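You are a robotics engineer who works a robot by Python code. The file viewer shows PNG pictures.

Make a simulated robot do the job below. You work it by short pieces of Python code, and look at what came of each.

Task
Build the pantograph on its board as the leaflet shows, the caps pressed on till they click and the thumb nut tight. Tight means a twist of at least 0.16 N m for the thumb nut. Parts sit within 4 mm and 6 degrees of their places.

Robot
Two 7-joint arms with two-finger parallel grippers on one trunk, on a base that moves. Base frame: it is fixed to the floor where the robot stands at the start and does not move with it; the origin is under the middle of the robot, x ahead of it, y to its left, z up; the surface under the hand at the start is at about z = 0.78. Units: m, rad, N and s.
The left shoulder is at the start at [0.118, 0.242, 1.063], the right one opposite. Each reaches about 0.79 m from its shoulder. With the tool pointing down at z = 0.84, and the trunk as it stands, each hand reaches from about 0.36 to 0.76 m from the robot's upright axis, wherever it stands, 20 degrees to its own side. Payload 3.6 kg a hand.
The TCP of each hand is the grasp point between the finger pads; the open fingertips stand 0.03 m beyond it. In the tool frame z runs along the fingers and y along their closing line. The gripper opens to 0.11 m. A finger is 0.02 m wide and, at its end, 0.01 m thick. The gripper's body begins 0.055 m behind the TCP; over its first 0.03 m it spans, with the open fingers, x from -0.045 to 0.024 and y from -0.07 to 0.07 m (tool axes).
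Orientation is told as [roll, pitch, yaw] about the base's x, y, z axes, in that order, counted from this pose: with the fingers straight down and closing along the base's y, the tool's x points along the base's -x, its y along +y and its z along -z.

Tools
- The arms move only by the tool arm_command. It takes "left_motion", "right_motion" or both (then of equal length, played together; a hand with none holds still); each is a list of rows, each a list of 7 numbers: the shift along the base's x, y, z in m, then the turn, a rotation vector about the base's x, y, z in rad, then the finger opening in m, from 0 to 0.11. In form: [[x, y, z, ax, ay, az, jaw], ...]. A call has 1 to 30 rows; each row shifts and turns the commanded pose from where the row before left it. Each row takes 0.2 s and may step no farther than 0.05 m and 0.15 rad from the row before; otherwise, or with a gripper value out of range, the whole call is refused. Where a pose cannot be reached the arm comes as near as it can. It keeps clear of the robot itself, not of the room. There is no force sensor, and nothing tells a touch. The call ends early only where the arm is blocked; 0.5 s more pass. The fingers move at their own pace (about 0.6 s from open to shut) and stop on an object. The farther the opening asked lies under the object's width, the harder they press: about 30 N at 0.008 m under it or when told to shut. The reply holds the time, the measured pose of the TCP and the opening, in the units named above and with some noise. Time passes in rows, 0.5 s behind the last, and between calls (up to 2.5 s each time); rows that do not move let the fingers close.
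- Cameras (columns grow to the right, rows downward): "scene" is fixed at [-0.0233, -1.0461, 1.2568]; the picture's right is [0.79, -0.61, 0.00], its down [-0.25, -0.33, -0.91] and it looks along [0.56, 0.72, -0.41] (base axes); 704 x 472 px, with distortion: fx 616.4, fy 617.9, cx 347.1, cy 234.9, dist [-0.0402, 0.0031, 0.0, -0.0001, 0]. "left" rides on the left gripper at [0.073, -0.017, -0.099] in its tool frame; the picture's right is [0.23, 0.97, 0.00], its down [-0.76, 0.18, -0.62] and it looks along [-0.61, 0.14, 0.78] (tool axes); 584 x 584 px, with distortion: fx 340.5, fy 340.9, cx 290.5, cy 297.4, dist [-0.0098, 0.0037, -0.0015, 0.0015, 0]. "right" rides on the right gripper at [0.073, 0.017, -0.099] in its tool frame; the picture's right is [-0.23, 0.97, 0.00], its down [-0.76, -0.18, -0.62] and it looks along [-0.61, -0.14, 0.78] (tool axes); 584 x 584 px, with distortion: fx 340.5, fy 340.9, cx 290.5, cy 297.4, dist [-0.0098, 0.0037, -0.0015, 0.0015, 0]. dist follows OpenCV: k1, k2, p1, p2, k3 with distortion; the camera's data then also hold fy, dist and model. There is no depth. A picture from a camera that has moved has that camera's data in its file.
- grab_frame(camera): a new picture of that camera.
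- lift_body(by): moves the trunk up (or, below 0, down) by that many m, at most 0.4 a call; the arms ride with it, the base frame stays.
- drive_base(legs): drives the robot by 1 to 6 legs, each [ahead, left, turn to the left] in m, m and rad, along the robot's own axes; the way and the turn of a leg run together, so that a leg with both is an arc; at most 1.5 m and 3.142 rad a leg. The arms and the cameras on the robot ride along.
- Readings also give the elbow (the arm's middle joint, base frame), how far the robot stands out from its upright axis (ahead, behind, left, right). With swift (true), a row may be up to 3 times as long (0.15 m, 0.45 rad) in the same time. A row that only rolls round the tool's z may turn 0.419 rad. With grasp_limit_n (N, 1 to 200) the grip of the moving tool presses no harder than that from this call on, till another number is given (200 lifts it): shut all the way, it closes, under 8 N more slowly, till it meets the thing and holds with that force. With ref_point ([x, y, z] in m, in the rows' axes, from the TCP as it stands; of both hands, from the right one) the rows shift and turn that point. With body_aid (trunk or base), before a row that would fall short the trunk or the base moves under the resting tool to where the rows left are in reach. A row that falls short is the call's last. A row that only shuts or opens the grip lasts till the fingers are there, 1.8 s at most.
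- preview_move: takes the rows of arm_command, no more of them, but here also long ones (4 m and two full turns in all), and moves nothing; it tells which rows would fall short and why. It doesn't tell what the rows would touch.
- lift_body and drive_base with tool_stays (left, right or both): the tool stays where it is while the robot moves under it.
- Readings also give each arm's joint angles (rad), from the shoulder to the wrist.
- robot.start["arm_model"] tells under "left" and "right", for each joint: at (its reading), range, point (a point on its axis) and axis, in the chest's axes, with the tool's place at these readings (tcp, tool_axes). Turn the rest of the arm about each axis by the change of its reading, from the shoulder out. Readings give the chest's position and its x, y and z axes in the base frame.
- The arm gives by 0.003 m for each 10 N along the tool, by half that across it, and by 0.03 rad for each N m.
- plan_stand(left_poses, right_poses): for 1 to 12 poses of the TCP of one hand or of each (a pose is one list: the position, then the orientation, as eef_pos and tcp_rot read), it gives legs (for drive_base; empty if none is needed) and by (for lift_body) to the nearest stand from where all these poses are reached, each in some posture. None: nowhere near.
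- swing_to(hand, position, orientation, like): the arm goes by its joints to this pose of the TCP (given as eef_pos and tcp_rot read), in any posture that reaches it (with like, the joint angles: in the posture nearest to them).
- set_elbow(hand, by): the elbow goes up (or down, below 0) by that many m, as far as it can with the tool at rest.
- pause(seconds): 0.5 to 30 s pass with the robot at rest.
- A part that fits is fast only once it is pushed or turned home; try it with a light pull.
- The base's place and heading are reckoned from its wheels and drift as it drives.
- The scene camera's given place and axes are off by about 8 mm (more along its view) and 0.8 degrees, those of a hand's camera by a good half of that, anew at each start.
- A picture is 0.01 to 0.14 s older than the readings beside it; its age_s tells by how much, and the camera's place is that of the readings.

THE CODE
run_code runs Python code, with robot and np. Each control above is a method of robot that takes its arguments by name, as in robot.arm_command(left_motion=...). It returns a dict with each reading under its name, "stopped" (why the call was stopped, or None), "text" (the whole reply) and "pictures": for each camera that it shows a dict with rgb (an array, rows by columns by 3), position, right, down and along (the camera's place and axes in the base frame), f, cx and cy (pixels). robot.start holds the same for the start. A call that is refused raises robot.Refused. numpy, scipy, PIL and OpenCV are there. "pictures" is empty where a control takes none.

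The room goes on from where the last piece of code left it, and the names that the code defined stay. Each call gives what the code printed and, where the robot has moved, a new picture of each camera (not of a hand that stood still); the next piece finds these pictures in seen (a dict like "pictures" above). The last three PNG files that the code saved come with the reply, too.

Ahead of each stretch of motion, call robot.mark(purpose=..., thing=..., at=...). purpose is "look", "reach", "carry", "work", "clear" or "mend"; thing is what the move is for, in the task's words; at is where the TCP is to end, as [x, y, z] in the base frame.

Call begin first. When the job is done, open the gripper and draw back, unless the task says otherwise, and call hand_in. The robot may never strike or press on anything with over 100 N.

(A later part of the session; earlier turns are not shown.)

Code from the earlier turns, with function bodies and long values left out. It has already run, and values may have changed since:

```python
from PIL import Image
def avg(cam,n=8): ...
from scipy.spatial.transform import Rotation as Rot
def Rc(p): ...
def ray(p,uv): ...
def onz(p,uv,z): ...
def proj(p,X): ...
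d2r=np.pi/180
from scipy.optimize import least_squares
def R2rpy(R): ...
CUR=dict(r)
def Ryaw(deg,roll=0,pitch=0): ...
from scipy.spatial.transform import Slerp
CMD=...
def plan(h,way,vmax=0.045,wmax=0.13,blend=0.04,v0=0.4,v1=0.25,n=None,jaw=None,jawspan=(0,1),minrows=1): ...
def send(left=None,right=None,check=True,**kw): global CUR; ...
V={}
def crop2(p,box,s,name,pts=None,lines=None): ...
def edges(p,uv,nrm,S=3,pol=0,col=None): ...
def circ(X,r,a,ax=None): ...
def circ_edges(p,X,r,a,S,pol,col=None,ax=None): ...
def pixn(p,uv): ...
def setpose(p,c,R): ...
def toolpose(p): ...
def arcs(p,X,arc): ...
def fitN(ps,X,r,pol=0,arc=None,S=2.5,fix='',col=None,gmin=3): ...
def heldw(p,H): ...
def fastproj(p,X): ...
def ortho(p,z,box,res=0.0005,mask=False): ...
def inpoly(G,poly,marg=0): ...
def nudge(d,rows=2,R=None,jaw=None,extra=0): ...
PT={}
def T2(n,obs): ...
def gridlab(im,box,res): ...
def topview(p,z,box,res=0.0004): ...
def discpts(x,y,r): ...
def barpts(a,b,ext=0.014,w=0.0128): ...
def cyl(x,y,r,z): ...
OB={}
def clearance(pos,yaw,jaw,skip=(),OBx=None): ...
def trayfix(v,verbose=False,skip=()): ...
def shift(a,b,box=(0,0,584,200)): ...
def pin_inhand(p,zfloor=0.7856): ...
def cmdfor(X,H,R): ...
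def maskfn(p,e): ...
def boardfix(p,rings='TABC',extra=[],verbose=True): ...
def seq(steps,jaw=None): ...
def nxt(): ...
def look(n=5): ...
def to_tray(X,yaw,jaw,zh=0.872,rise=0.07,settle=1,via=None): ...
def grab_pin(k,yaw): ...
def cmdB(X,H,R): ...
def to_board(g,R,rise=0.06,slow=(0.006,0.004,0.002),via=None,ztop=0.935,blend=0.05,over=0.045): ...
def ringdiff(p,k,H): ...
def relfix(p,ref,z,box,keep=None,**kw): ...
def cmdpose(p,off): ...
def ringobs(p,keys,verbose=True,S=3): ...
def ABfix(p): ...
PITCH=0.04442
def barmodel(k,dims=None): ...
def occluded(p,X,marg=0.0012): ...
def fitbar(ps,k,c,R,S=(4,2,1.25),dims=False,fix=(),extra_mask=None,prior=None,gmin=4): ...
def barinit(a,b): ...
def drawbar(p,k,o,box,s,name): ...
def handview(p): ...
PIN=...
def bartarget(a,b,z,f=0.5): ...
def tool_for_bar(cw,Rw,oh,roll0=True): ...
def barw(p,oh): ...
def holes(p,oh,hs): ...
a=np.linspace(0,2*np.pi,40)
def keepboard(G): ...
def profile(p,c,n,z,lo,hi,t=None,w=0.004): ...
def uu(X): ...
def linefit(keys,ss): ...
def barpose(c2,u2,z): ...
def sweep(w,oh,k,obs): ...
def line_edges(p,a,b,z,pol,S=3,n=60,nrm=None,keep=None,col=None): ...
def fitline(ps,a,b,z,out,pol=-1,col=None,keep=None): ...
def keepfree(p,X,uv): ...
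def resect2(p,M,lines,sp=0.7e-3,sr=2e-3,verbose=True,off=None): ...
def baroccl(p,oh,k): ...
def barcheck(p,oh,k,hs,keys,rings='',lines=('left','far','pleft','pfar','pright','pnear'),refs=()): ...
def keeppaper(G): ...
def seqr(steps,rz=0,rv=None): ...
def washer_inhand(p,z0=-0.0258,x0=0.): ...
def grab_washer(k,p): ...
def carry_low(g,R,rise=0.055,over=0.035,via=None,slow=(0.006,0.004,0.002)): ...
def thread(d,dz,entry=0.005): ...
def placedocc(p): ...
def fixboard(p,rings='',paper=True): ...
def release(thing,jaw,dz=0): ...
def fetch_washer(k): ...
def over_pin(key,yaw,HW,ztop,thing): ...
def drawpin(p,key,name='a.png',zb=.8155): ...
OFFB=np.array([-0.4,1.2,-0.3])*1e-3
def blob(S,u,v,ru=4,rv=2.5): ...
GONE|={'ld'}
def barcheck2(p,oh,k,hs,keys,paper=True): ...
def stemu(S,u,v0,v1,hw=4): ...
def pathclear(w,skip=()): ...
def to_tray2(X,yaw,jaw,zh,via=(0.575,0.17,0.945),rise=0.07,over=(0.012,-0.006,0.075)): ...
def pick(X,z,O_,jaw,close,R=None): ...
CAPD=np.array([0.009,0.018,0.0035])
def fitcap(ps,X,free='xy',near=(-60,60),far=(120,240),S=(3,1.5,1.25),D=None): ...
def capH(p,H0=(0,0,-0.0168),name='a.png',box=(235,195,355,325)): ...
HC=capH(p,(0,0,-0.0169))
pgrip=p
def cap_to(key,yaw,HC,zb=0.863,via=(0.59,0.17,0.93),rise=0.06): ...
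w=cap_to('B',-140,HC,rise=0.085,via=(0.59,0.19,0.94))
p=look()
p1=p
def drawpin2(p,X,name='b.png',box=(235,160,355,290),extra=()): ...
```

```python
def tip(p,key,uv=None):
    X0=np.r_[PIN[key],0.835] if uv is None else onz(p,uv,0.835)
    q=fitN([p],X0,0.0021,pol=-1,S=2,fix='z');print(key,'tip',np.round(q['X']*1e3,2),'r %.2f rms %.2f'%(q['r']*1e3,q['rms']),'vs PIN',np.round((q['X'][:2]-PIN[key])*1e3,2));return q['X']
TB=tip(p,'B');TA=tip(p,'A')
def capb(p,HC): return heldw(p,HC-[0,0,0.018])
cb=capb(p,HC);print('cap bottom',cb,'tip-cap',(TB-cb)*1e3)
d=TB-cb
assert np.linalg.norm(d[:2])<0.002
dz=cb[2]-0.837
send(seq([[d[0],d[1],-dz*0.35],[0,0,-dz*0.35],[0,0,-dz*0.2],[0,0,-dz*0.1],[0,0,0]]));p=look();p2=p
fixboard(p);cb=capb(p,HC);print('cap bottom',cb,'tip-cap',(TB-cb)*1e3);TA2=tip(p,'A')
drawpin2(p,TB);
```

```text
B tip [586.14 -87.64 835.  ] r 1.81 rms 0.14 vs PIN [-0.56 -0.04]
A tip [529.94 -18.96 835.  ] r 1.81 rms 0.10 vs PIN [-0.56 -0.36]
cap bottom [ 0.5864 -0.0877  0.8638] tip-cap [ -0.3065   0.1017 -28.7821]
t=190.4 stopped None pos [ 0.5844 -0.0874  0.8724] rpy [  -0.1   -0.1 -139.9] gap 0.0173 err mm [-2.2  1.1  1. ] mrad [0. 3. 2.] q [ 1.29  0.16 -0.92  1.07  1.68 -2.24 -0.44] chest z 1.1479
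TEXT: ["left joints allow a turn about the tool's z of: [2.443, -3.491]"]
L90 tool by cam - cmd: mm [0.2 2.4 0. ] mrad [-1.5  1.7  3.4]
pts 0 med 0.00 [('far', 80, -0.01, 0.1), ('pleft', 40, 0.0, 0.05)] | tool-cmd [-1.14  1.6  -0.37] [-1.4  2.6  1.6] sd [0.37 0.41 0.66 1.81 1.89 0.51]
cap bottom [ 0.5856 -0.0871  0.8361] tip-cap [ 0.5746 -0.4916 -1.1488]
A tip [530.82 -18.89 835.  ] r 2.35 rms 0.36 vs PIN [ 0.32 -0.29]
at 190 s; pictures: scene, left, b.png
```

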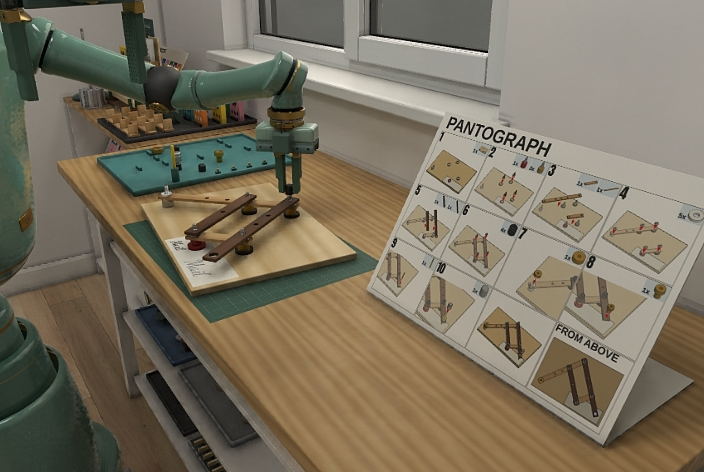

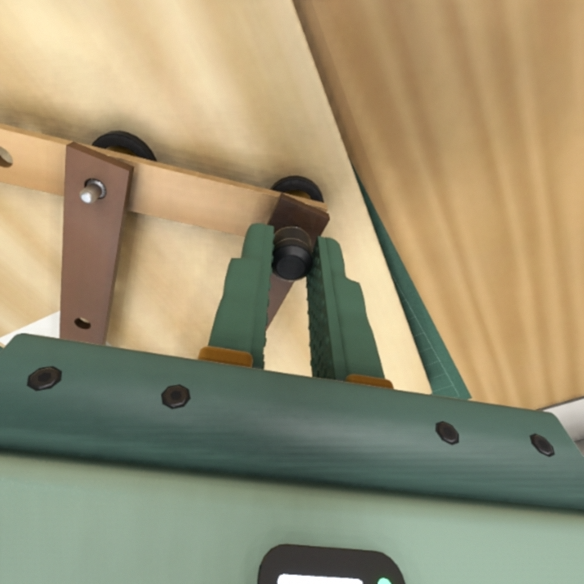

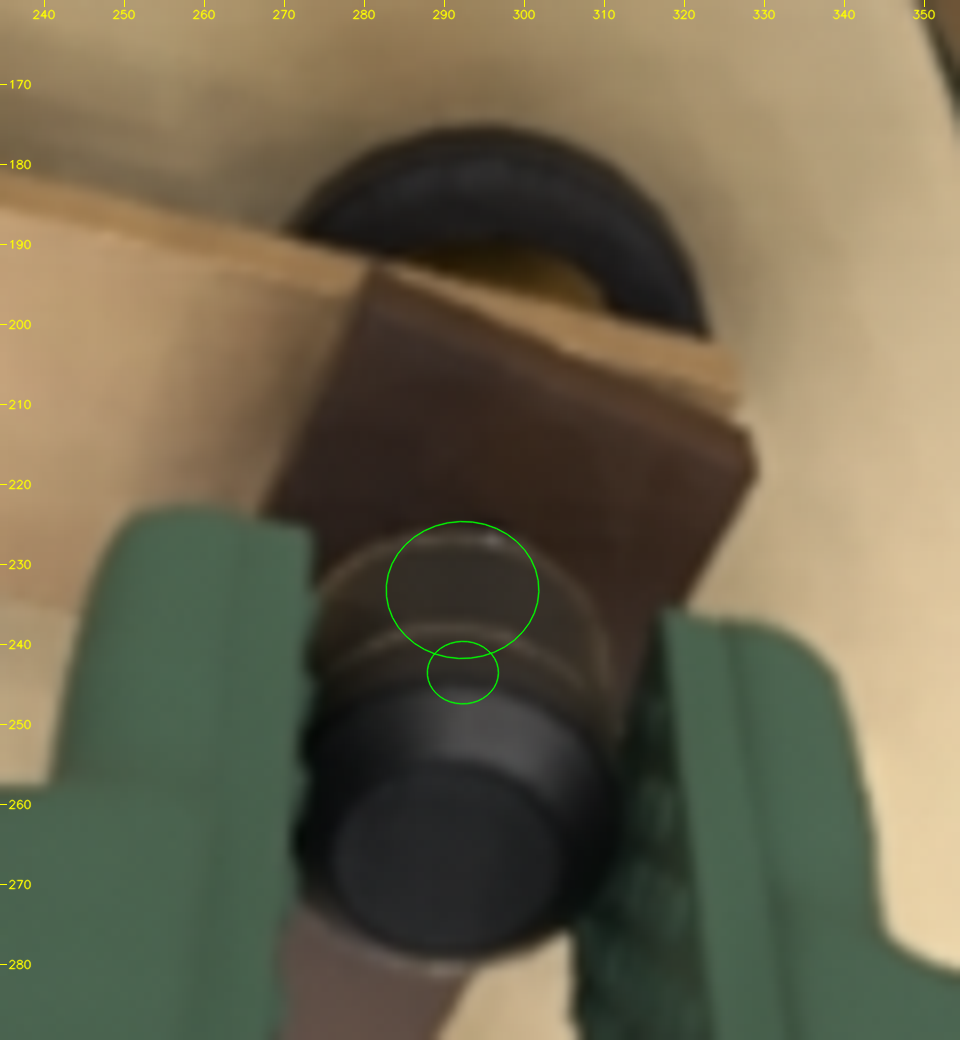

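```python
def darkbars():
    A,T,B,C=[np.array(PIN[k]) for k in 'ATBC'];out=[]
    for a_,b_ in((A,T),(B,C+(C-B)/np.linalg.norm(C-B)*2*PITCH)):
        u_=(b_-a_)/np.linalg.norm(b_-a_);out.append((a_-u_*0.0139,u_,np.linalg.norm(b_-a_)+0.0278,0.8195,0.8255))
    return out
def lightbars():
    P_,T,B,C=[np.array(PIN[k]) for k in 'PTBC'];out=[]
    for a_,b_ in((P_,B),(T,C)):
        u_=(b_-a_)/np.linalg.norm(b_-a_);out.append((a_-u_*0.0139,u_,np.linalg.norm(b_-a_)+0.0278,0.8095,0.8155))
    return out
CYL={}   # standing cylinders: key->(x,y,r,z0,z1)
def hidden(p,X,held=None,m=0.0008):
    C=p['position'];out=occluded(p,X)
    for o_,u_,L,z0,z1 in darkbars()+lightbars():
        for z in(z0,z1):
            Q=(C+(X-C)*((z-C[2])/(X[:,2]-C[2]))[:,None])[:,:2]-o_;s=Q@u_;d=Q@[-u_[1],u_[0]]
            out|=(X[:,2]<z0-1e-4)&(s>-m)&(s<L+m)&(np.abs(d)<0.0124+m)
    cy=list(CYL.values())
    if held is not None:
        H,r,h=held;w_=heldw(p,H);cy.append((w_[0],w_[1],r,w_[2]-h,w_[2]))
    for x,y,r,z0,z1 in cy:
        for z in np.linspace(z0,z1,6):
            Q=(C+(X-C)*((z-C[2])/(X[:,2]-C[2]))[:,None])[:,:2];out|=(X[:,2]<z)&(np.hypot(Q[:,0]-x,Q[:,1]-y)<r+m)
    return out
def modeledges(p):
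    C=p['position'];X=[];N=[]
    for o_,u_,L,z0,z1 in darkbars():
        v_=np.array([-u_[1],u_[0]])
        pts=[(o_+u_*s+v_*sg*0.0124,v_*sg) for s in np.arange(0.002,L-0.001,0.0015) for sg in(-1,1)]+[(o_+u_*s+v_*t,u_*sg) for s,sg in((0,-1),(L,1)) for t in np.arange(-0.0105,0.011,0.001)]
        for q,n in pts: X.append([*q,z0 if (C[:2]-q)@n>0 else z1]);N.append([*n,0])
    for k in 'ABTC':
        for an in np.linspace(0,2*np.pi,72,endpoint=False):
            n=np.array([np.cos(an),np.sin(an)]);q=np.array(PIN[k])+0.016*n;X.append([*q,0.792 if (C[:2]-q)@n>0 else 0.797]);N.append([*n,0])
    return np.array(X),np.array(N)
def findedges(p,X,N,S):
    uv=np.stack(fastproj(p,X),1);t2=np.stack(fastproj(p,X+np.cross(N,[0,0,1.])*1e-4),1)-uv;n=np.c_[t2[:,1],-t2[:,0]];n/=np.linalg.norm(n,axis=1,keepdims=True)+1e-12
    n*=np.sign(np.sum(n*(np.stack(fastproj(p,X+N*1e-4),1)-uv),1))[:,None];e,g,ok=edges(p,uv,n,S,1);return e,n,ok&(g>9)
def learn(p,held=None):
    X,N=modeledges(p);v=~hidden(p,X,held);X,N=X[v],N[v];e,n,ok=findedges(p,X,N,3);d=ray(p,e[ok]);C=p['position']
    Y=C+d*((X[ok,2]-C[2])/d[:,2])[:,None];return Y,N[ok]
def track(p,EM,held=None,near=None,sp=1.0e-3,sr=2.5e-3,show=None):
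    if 'prior' not in p: cmdpose(p,OFFB);p['prior']=(np.array(p['position']),Rc(p))
    C0,R0_=p['prior'];setpose(p,C0,R0_);x=np.zeros(6);X,N=EM
    for S in(6,3,1.5):
        v=~hidden(p,X,held);Xv,Nv=X[v],N[v];e,n,ok=findedges(p,Xv,Nv,S);Xv,e,n=Xv[ok],e[ok],n[ok];nn=pixn(p,e)
        wt=np.ones(len(Xv)) if near is None else 1/np.sqrt(1+(np.linalg.norm(Xv[:,:2]-near[:2],axis=1)/0.04)**2)
        def f(x,parts=False):
            c=(Xv-C0-x[:3]*1e-3)@(Rot.from_rotvec(x[3:]*1e-3).as_matrix()@R0_);r_=np.sum((c[:,:2]/c[:,2:]-nn)*n,1)*340.7
            return r_ if parts else np.r_[r_*wt/0.3,x[:3]/(sp*1e3),x[3:]/(sr*1e3)]
        o=least_squares(f,x,loss='soft_l1',f_scale=1.0);x=o.x;setpose(p,C0+x[:3]*1e-3,Rot.from_rotvec(x[3:]*1e-3).as_matrix()@R0_)
    t,Rt=toolpose(p);r_=f(x,True)
    print('track n',len(r_),'rms %.2f'%(np.median(np.abs(r_))*1.48),'tool-cmd',np.round((t-p['cmd'][0])*1e3,2),np.round(Rot.from_matrix(Rt@p['cmd'][1].T).as_rotvec()*1e3,1))
    if show: crop2(p,(0,80,400,380),3,show,pts=proj(p,Xv))
HELD=(HC,0.009,0.018)
EM=learn(p1,HELD);print(len(EM[0]))
track(p2,EM,HELD,TB,show='a.png');cb=capb(p2,HC);print('cap bottom',cb,'tip-cap',(TB-cb)*1e3)
```

```text
308
track n 238 rms 0.22 tool-cmd [-0.93  2.11  0.38] [-1.6  4.2  2. ]
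cap bottom [ 0.5857 -0.0866  0.8369] tip-cap [ 0.4216 -0.9919 -1.8934]
at 190 s; pictures: a.png
```

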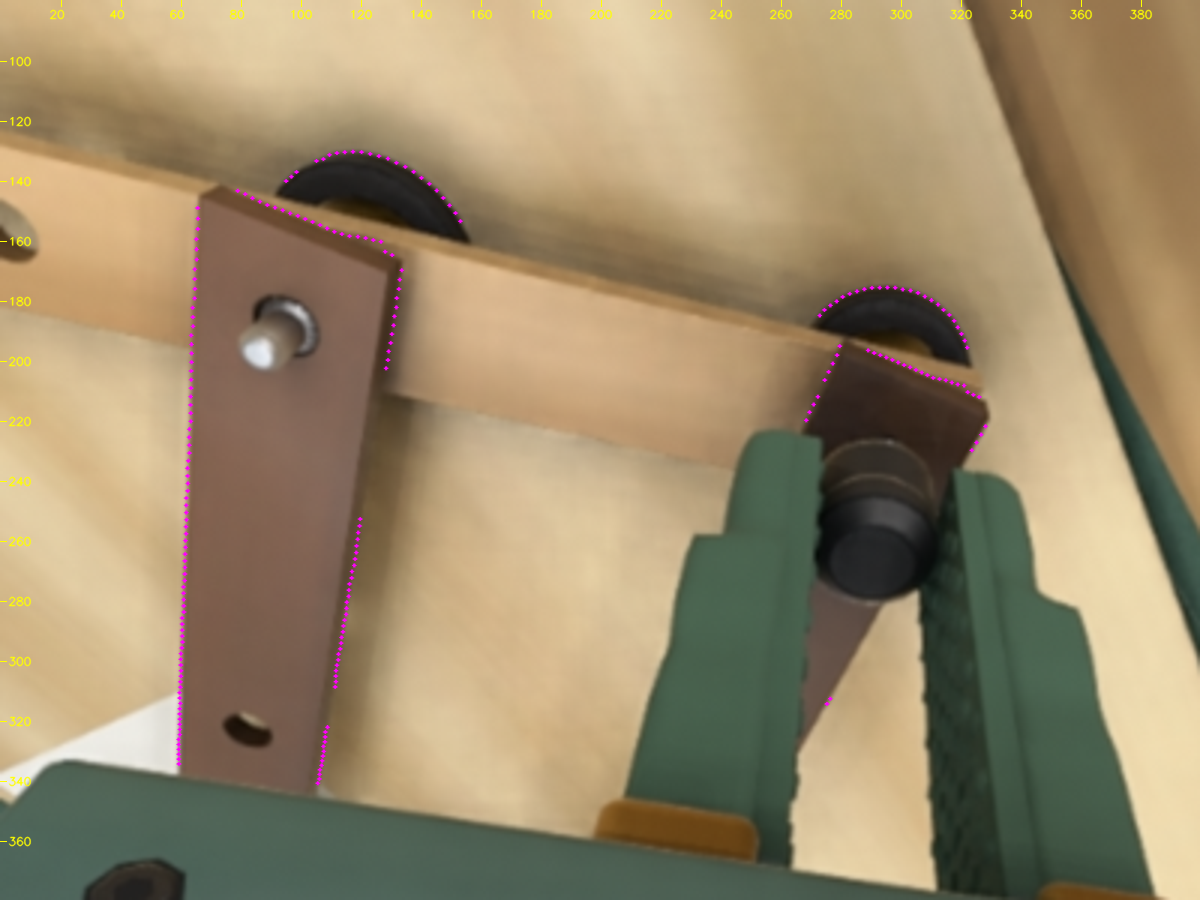

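```python
def capstate(T_,show=None):
    p=look();track(p,EM,HELD,T_,show=show);cb=capb(p,HC);print('cap bottom',np.round(cb,4),'tip-cap',np.round((T_-cb)*1e3,2),'shift in hand',shift(p1,p,(279,240,305,276)));return p,cb
robot.mark(purpose='work',thing='black cap',at=[*PIN['B'],0.860])
send(seq([[0.00045,-0.0009,-0.0005],[0,0,-0.002],[0,0,-0.0025],[0,0,-0.003],[0,0,0]]))
p,cb=capstate(TB,'a.png')
```

```text
t=191.6 stopped None pos [ 0.5863 -0.089   0.8647] rpy [  -0.1   -0.1 -139.9] gap 0.0173 err mm [-0.8  0.4  1.3] mrad [0. 3. 2.] q [ 1.28  0.15 -0.92  1.05  1.65 -2.2  -0.47] chest z 1.1479
TEXT: ["left joints allow a turn about the tool's z of: [2.443, -3.491]"]
L91 tool by cam - cmd: mm [-0.5  0.3 -0.2] mrad [0.5 1.8 1.8]
track n 216 rms 0.27 tool-cmd [-1.07  1.57 -0.09] [-2.7  2.7  2.9]
cap bottom [ 0.5861 -0.0881  0.8284] tip-cap [0.06 0.48 6.57] shift in hand [-0.2576 -0.0279]
at 192 s; pictures: scene, left, a.png
```

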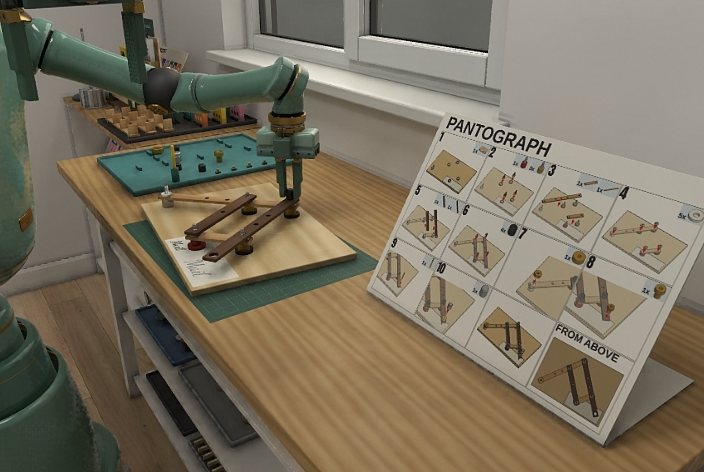

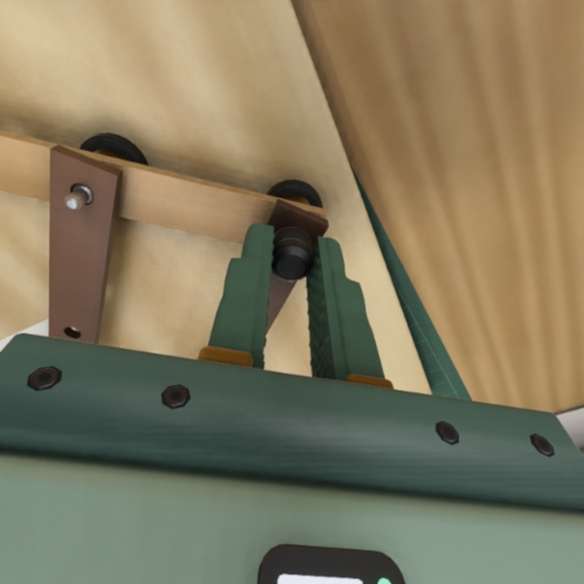

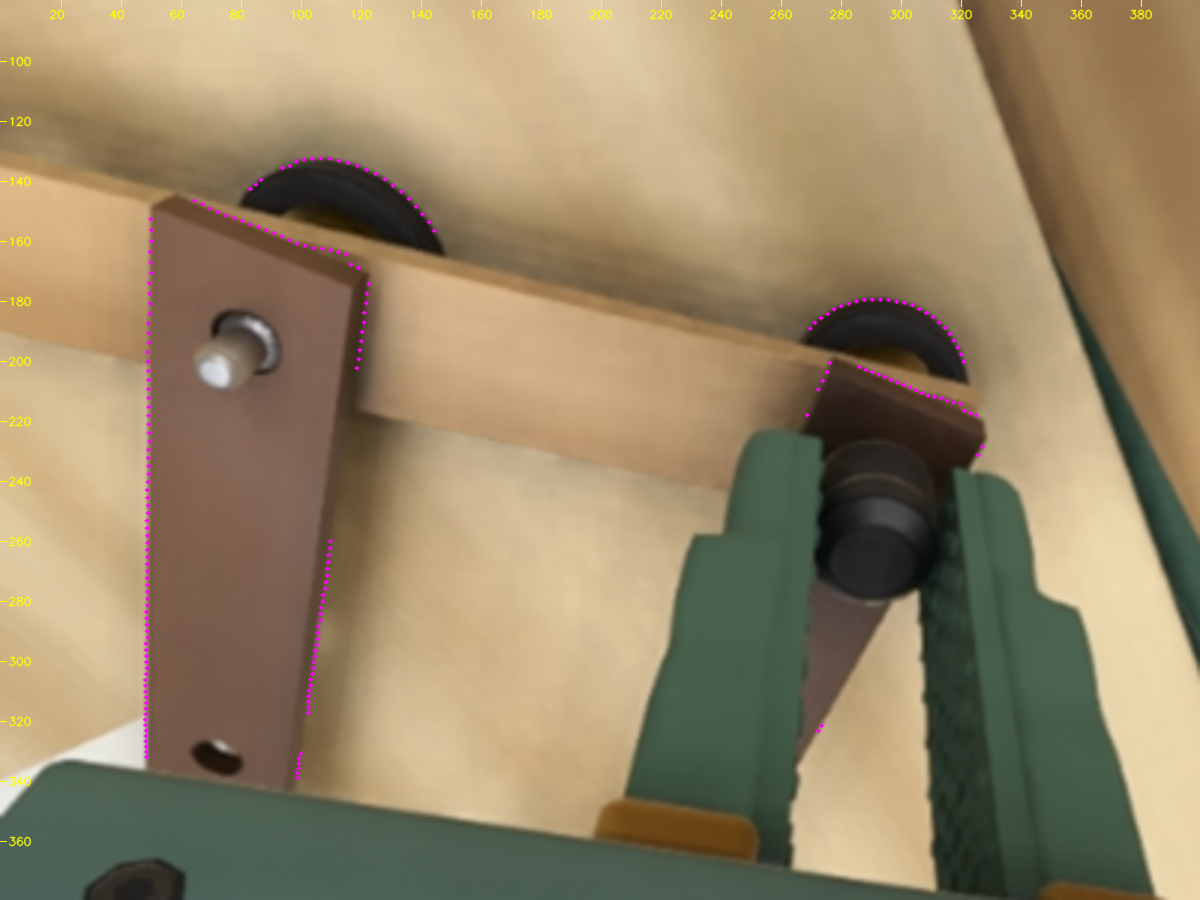

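```python
send(seq([[0,0.0002,-0.002],[0,0,-0.0025],[0,0,-0.002],[0,0,0]]))
p,cb=capstate(TB,'a.png')
```

```text
t=192.5 stopped None pos [ 0.5855 -0.0877  0.8621] rpy [   0.2   -0.2 -139.9] gap 0.0173 err mm [-1.6  1.5  5.2] mrad [-6.  0.  2.] q [ 1.27  0.15 -0.92  1.04  1.63 -2.19 -0.48] chest z 1.1464
TEXT: ["left joints allow a turn about the tool's z of: [2.443, -3.491]"]
L92 tool by cam - cmd: mm [-1.1  1.2  4.9] mrad [-4.9  0.6  2.4]
track n 206 rms 0.23 tool-cmd [-1.12  1.59  3.81] [-7.6  2.2  2.6]
cap bottom [ 0.586  -0.0881  0.8258] tip-cap [0.09 0.43 9.17] shift in hand [-0.0806  0.009 ]
at 193 s; pictures: scene, a.png
```

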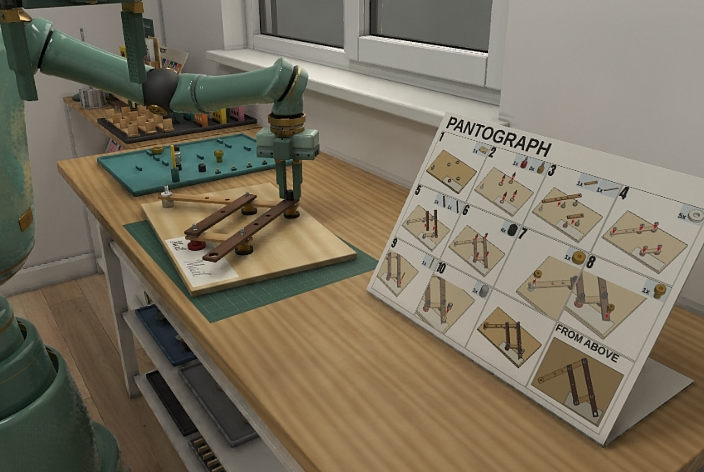

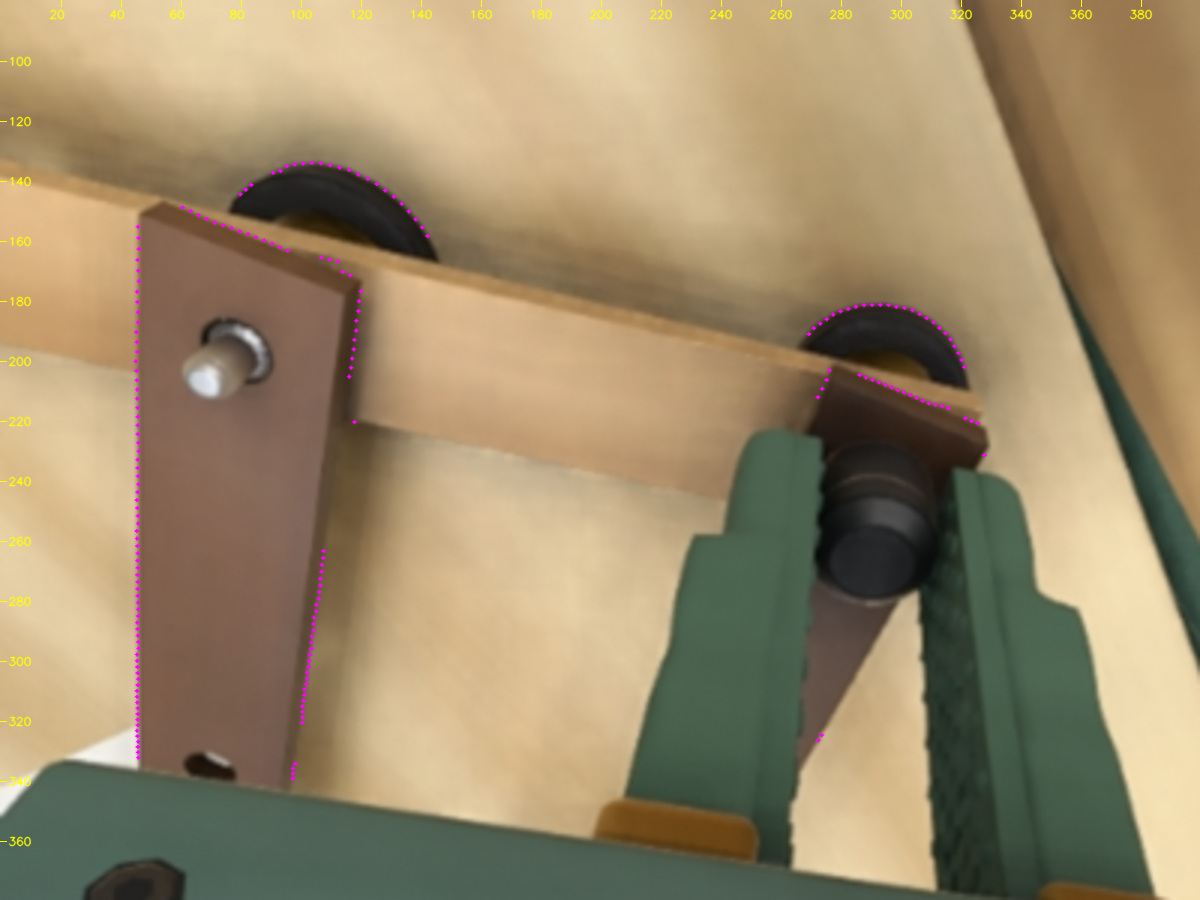

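```python
send(seq([[0,0,-0.002],[0,0,-0.002],[0,0,0]]))
p,cb=capstate(TB);p3=p
```

```text
t=193.2 stopped None pos [ 0.5854 -0.0879  0.862 ] rpy [   0.3   -0.1 -139.9] gap 0.0173 err mm [-1.7  1.3  9.1] mrad [-6. -2.  2.] q [ 1.27  0.15 -0.92  1.04  1.63 -2.18 -0.48] chest z 1.1493
TEXT: ["left joints allow a turn about the tool's z of: [2.443, -3.491]"]
L93 tool by cam - cmd: mm [-2.2  0.4  7.6] mrad [-5.3 -1.4  2.9]
track n 205 rms 0.19 tool-cmd [-1.16  1.58  7.77] [-10.2  -0.1   3.1]
cap bottom [ 0.5861 -0.0882  0.8258] tip-cap [0.05 0.53 9.2 ] shift in hand [-0.0318  0.0011]
at 193 s; pictures: scene
```

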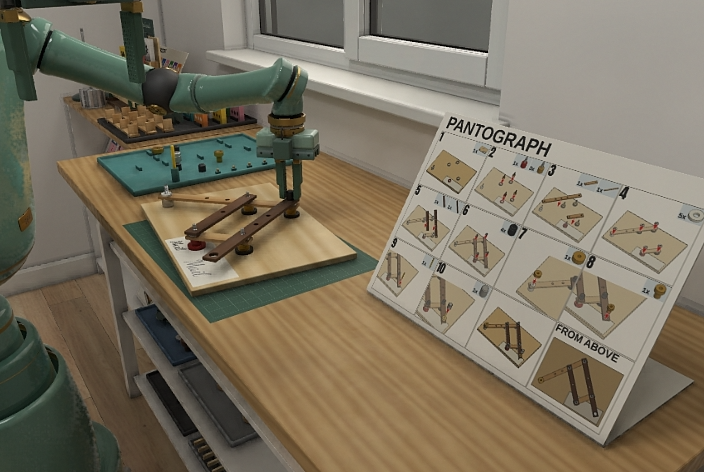

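```python
send(seq([[0,0,-0.0+0.005],[0,0,0.0035],[0,0,0.0018],[0,0,0]]))
p=look();p4=p
def pair(pa,pb,box=(235,165,350,290),s=6,name='a.png'):
    Image.fromarray(np.hstack([crop2(pa,box,s,None),crop2(pb,box,s,None)])).save(name)
pair(p3,p4)
print('ring',shift(p3,p4,(270,172,320,192)),'bar end',shift(p3,p4,(283,198,335,222)))
S,_=avg('scene',12);crop2(S,(260,175,320,225),16,'s1.png')
```

```text
t=194.1 stopped None pos [ 0.5864 -0.0884  0.8636] rpy [   0.1   -0.2 -139.7] gap 0.0173 err mm [-0.7  0.8  0.4] mrad [-4.  2.  4.] q [ 1.28  0.16 -0.92  1.05  1.65 -2.2  -0.47] chest z 1.1473
TEXT: ["left joints allow a turn about the tool's z of: [2.443, -3.491]"]
L94 tool by cam - cmd: mm [-1.3  0.2 -0.4] mrad [-3.9  2.1  2. ]
ring [ 0.4689 -0.8294] bar end [0.214  0.2352]
at 194 s; pictures: scene, a.png, s1.png
```

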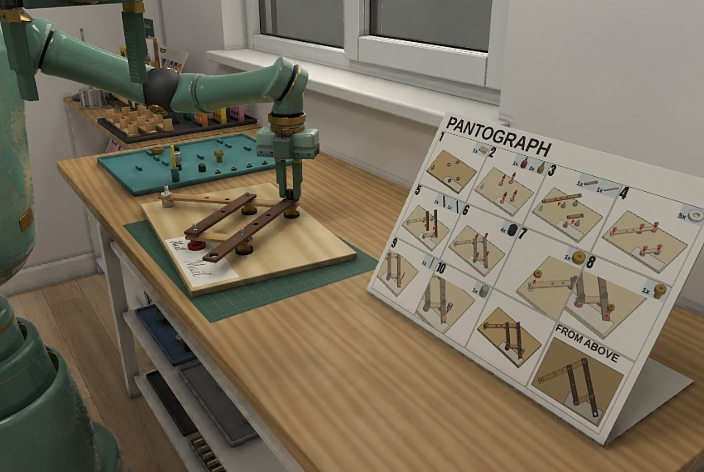

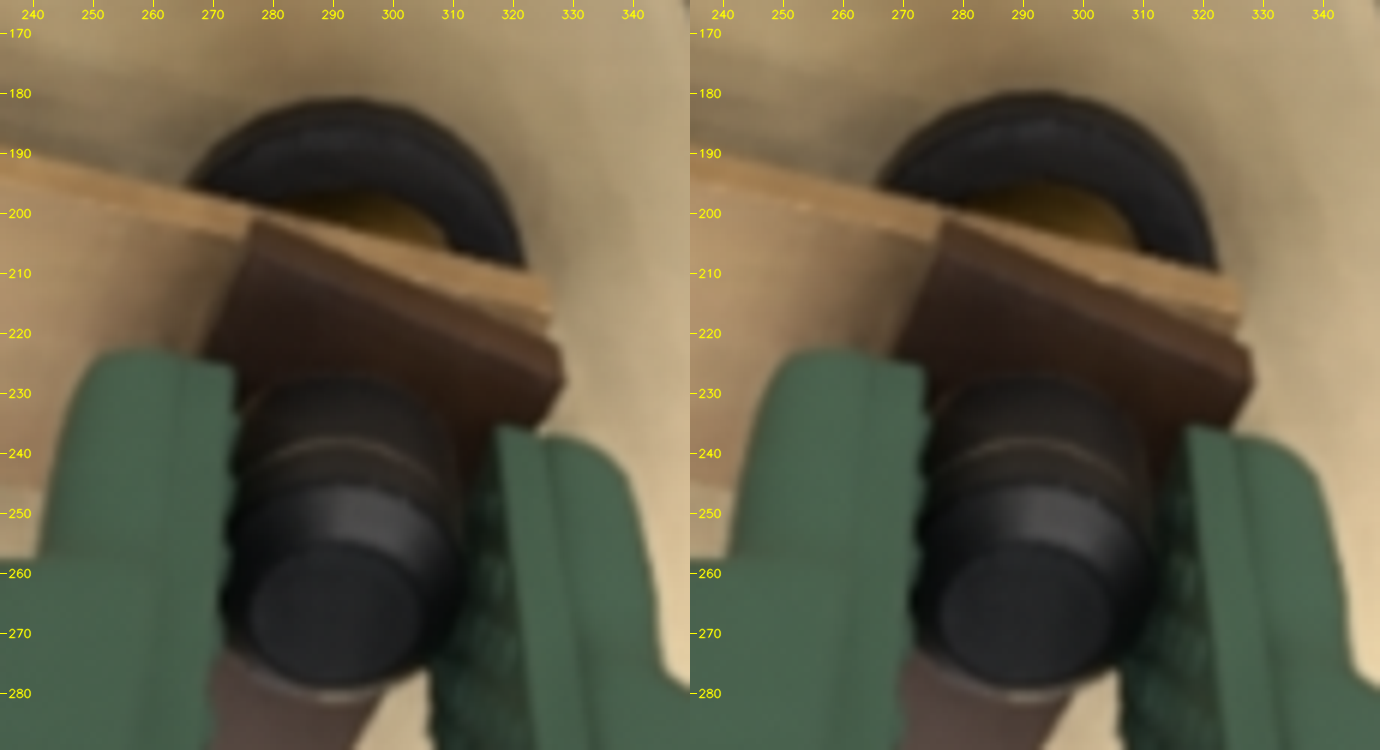

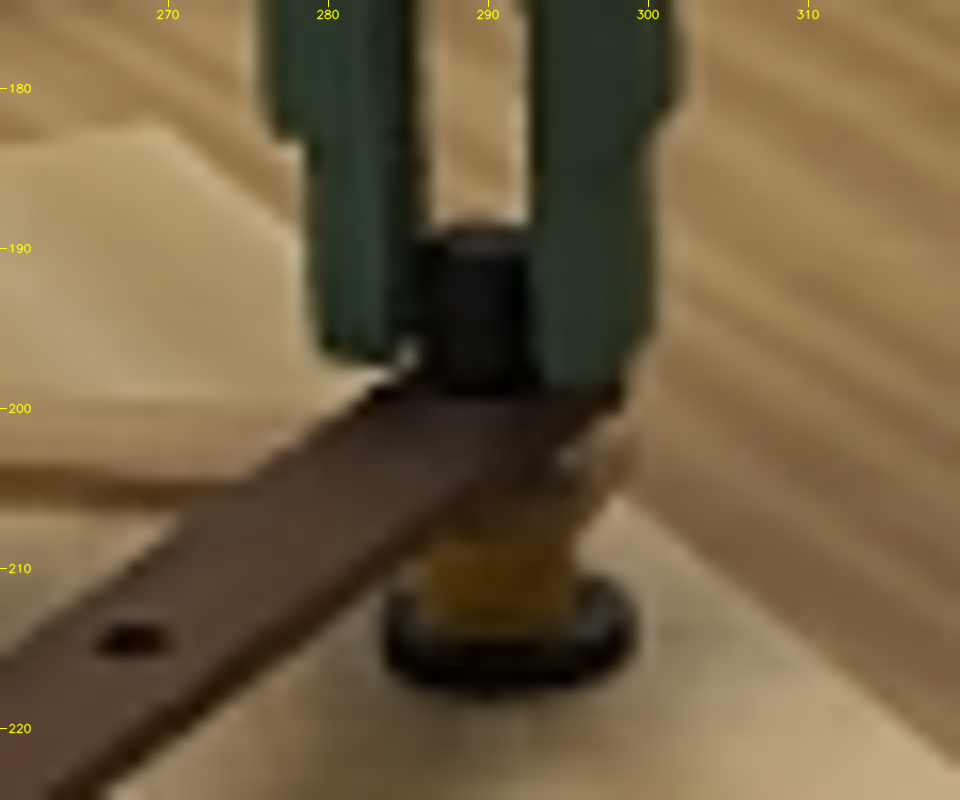

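```python
def letgo(thing,dz,jaw=0.032):
    robot.mark(purpose='clear',thing=thing,at=list(CMD['left'][0]+[0,0,0.06]))
    c,R,j=CMD['left'];c=c-[0,0,dz];send([(c,R,j),(c,R,j),(c,R,jaw)]);return look()
pr=letgo('black cap',0.0018)
CYL['B']=(*TB[:2],0.009,0.8258,0.8438)
OB['capB']=circ([*TB[:2],0.844],0.009,a)
w=to_tray2(PT['cap2n'],-136,0.032,0.846,via=(0.60,0.15,0.93),rise=0.05,over=(0.004,-0.01,0.045))
print(len(w),pathclear(w,skip=('capB',)));assert pathclear(w,skip=('capB',))[0]>9
robot.mark(purpose='reach',thing='black cap',at=[*PT['cap2n'][:2],0.8208])
send(w);p=look()
O_=np.array([-0.0006,0.0016,0.0012]);cmdpose(p,O_)
X,_=fitcap([p],PT['cap2n'],'xy',near=(-80,80),far=(100,260),S=(5,2,1.25));print((X-PT['cap2n'])*1e3)
pair(p3,pr)
S,_=avg('scene',12);crop2(S,(225,175,320,235),12,'s1.png')
```

```text
t=195.1 stopped None pos [ 0.585  -0.0881  0.8627] rpy [   0.1   -0.2 -139.9] gap 0.0324 err mm [-2.1  1.1  1.3] mrad [-4.  2.  2.] q [ 1.27  0.16 -0.92  1.05  1.64 -2.2  -0.47] chest z 1.1474
TEXT: ["left joints allow a turn about the tool's z of: [2.443, -3.491]"]
L95 tool by cam - cmd: mm [-1.3  1.2  0.9] mrad [-6.5  2.1  2.8]
13 (np.float64(13.7), 'cap2', 11)
t=198.1 stopped None pos [0.5877 0.303  0.8465] rpy [  -0.1   -0.3 -136.1] gap 0.0324 err mm [-0.2  2.   1.2] mrad [-3.  5. -2.] q [ 0.44  1.27 -0.39  1.88  1.86 -1.88 -0.83] chest z 1.1473
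TEXT: ["left joints allow a turn about the tool's z of: [2.269, -3.84]"]
L96 tool by cam - cmd: mm [-0.3  0.9  1. ] mrad [-3.7  3.5 -4.5]
cap [587.55 301.33 804.  ] [ 9.  18.   3.5] rms 0.10 82
[-0.061  -0.7109  0.    ]
at 198 s; pictures: scene, left, a.png, s1.png
```

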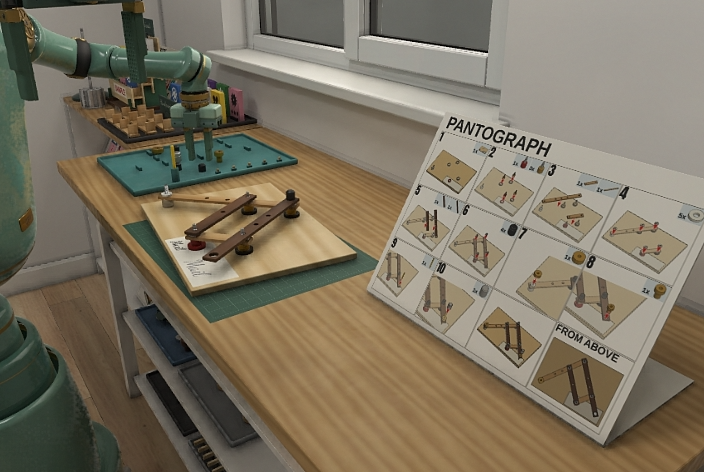

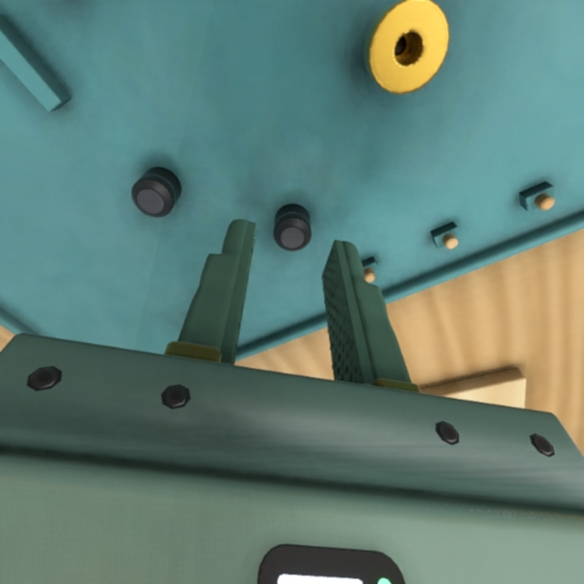

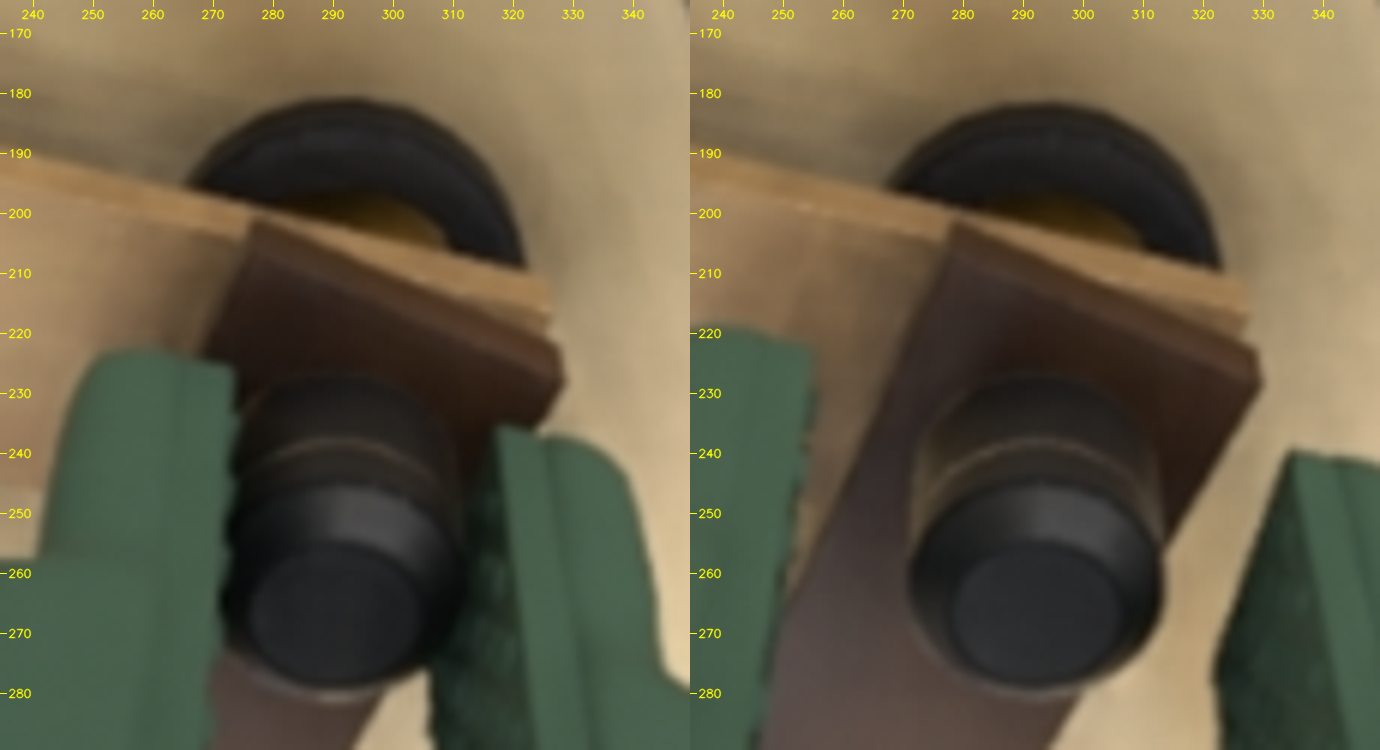

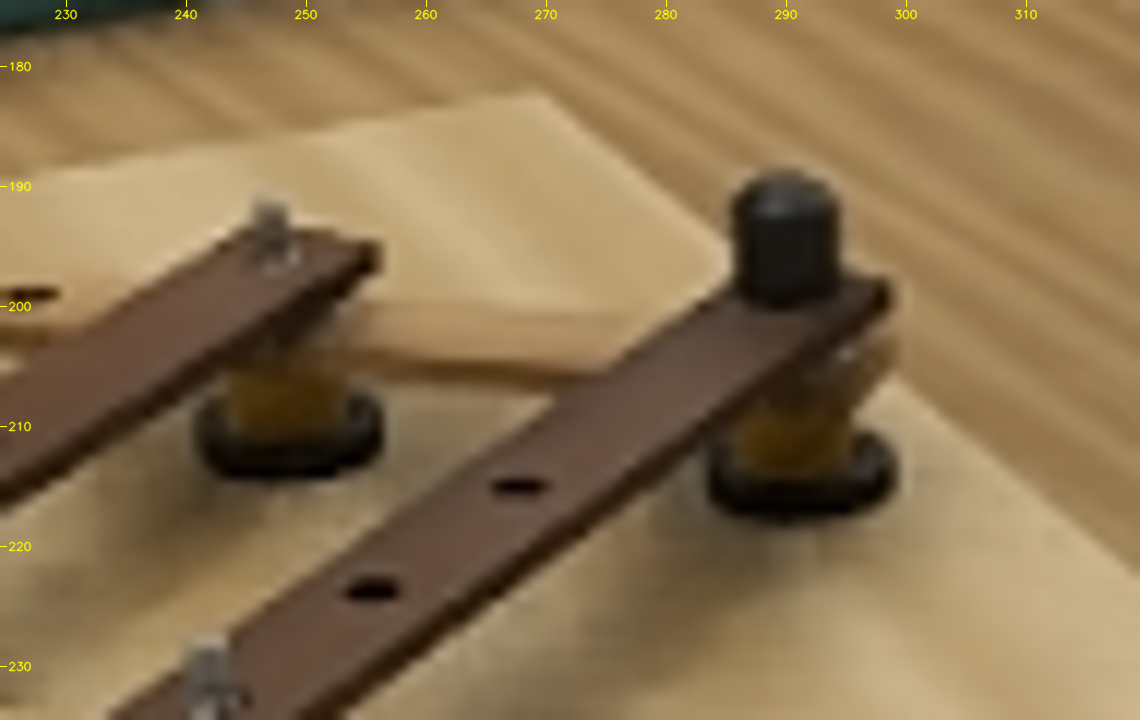

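```python
p=pick(X,0.8208,O_-[0.0002,0.0002,0.0002],0.028,0.009);pgrip=p
HC=capH(p,(0,0,-0.0169));HELD=(HC,0.009,0.018);GONE.add('cap2')
assert 0.0165<CUR['left_finger_gap']<0.0185 and np.abs(HC[:2]).max()<0.002
PIN['A']=np.array([0.5302,-0.0188])
w=cap_to('A',-140,HC,rise=0.06,via=(0.585,0.19,0.92))
print(pathclear(w,skip=('capB','cap2')))
robot.mark(purpose='carry',thing='black cap',at=[*PIN['A'],0.861])
send(w);p=look();p1=p
fixboard(p);T_=tip(p,'A');cb=capb(p,HC);print('cap bottom',cb,'tip-cap',(T_-cb)*1e3)
drawpin2(p,T_,extra=[proj(p,circ(heldw(p,HC),0.0055,a))]);
```

```text
t=199.6 stopped None pos [0.5878 0.301  0.821 ] rpy [  -0.1    0.1 -136.2] gap 0.0172 err mm [-0.5  1.1  1.2] mrad [ 2.  1. -3.] q [ 0.42  1.22 -0.41  1.85  1.78 -1.84 -0.86] chest z 1.1473
TEXT: ["left joints allow a turn about the tool's z of: [2.094, -3.84]"]
L97 tool by cam - cmd: mm [-1.1  1.4  0.7] mrad [ 3.3  2.9 -3.3]
cap [  0.13   0.32 -16.9 ] [ 9.  18.   3.5] rms 0.12 41
(np.float64(32.9), 'pencil', 0)
t=202.2 stopped None pos [ 0.5284 -0.019   0.8993] rpy [   0.1   -0.1 -140.1] gap 0.0172 err mm [-2.1  0.7  1.1] mrad [-1.  0. -2.] q [ 1.23  0.44 -1.    1.63  2.02 -2.42 -0.02] chest z 1.1476
TEXT: ["left joints allow a turn about the tool's z of: [3.142, -3.316]"]
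L98 tool by cam - cmd: mm [-0.9  2.4  0.8] mrad [-0.9  0.6 -0.9]
pts 1 med 0.38 [('far', 85, -0.01, 0.11), ('near', 37, 0.15, 0.18), ('pleft', 101, -0.02, 0.06), ('pnear', 3, -0.42, 0.02)] | tool-cmd [-1.73  1.84  0.11] [2.5 2.6 0.1] sd [0.55 0.26 0.3  1.28 1.93 0.57]
A tip [530.48 -18.97 835.  ] r 2.13 rms 0.22 vs PIN [ 0.28 -0.17]
cap bottom [ 0.5288 -0.0181  0.8634] tip-cap [  1.6987  -0.9008 -28.4129]
at 202 s; pictures: scene, left, a.png, b.png
```

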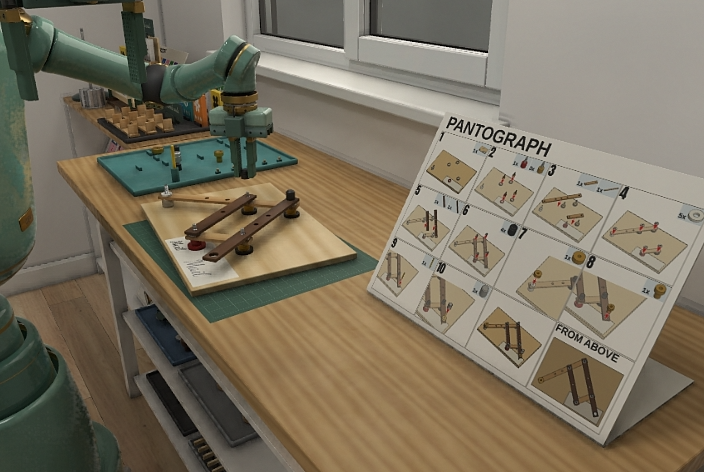

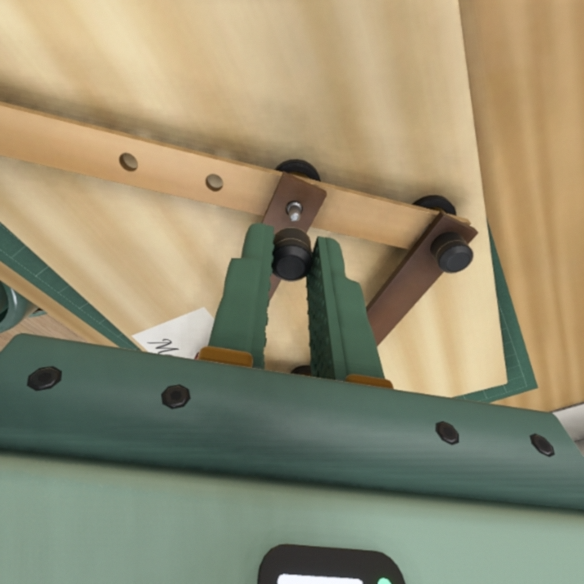

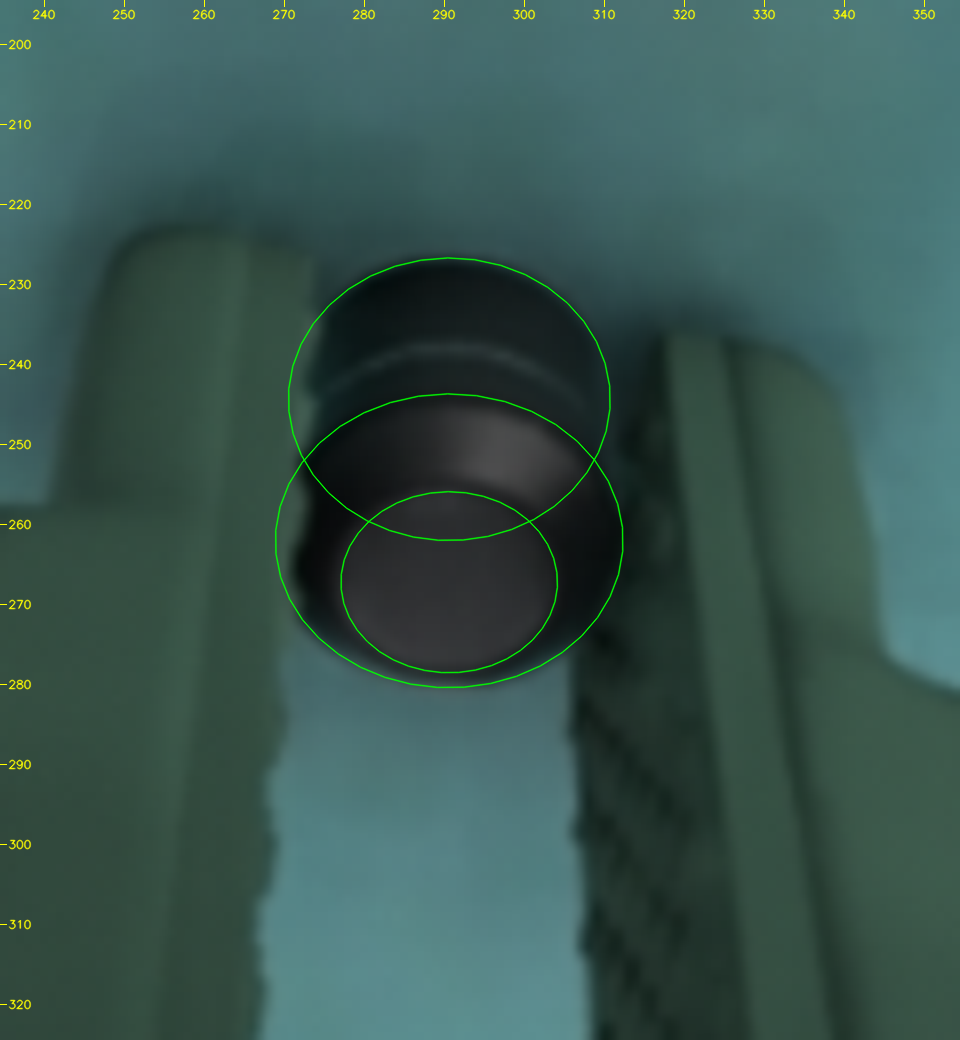

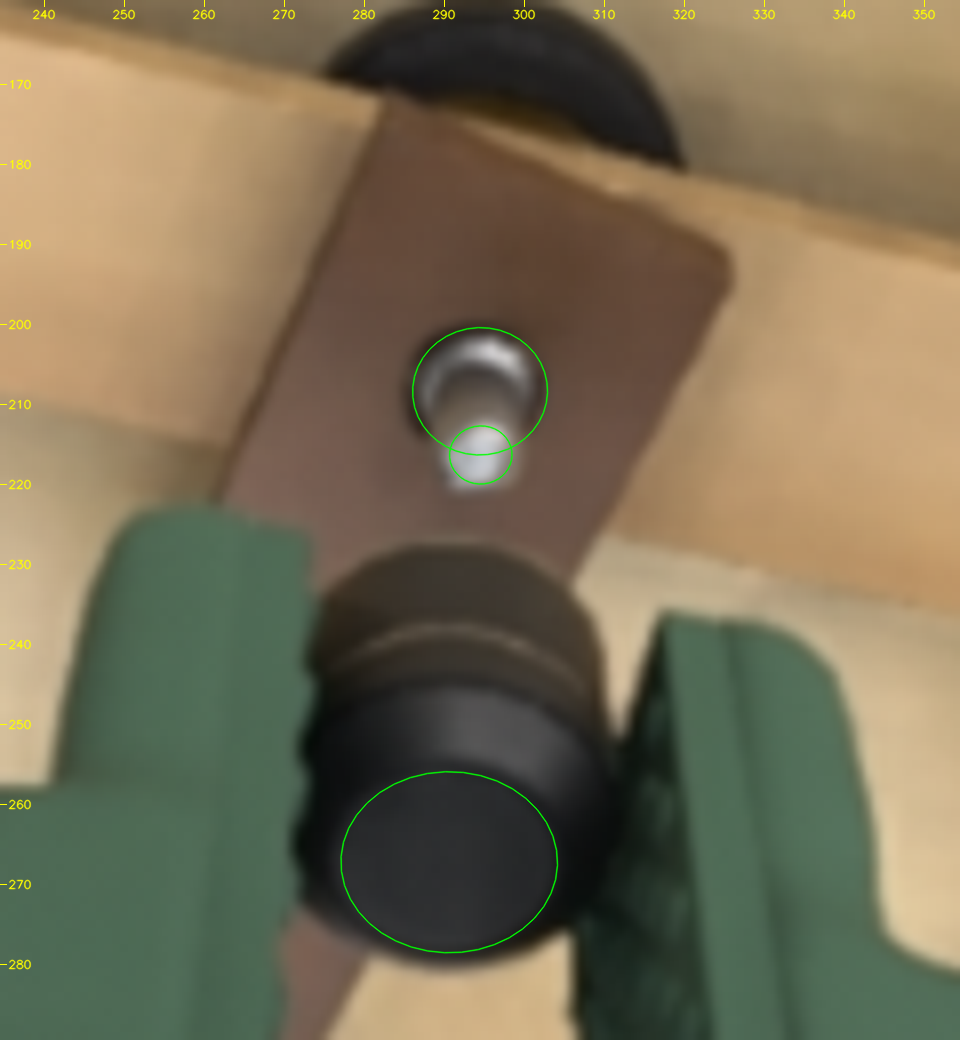

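```python
def cap_down(T_,p):
    global EM
    EM=learn(p,HELD);cb=capb(p,HC);d=T_-cb;e=toolpose(p)[0]-p['cmd'][0]
    d[:2]+=0.5*(e[:2]-[-0.001,0.0014]);assert np.linalg.norm(d[:2])<0.003
    dz=cb[2]-0.837
    send(seq([[d[0],d[1],-dz*0.35],[0,0,-dz*0.35],[0,0,-dz*0.2],[0,0,-dz*0.1],[0,0,0]]));return capstate(T_,'a.png')
p,cb=cap_down(T_,p)
```

```text
t=203.4 stopped None pos [ 0.5305 -0.0174  0.8727] rpy [   0.    -0.1 -140.1] gap 0.0172 err mm [-1.3  3.   0.9] mrad [-1.  1. -3.] q [ 1.16  0.43 -0.97  1.6   1.91 -2.37 -0.1 ] chest z 1.1476
TEXT: ["left joints allow a turn about the tool's z of: [3.142, -3.316]"]
L99 tool by cam - cmd: mm [-1.7  2.2 -0.2] mrad [-1.7  1.3  0. ]
track n 175 rms 0.14 tool-cmd [-1.79  2.3   0.14] [ 0.5  2.1 -0.4]
cap bottom [ 0.5301 -0.0184  0.837 ] tip-cap [ 0.41 -0.61 -2.03] shift in hand [ 0.0479 -0.0921]
at 203 s; pictures: scene, left, a.png
```

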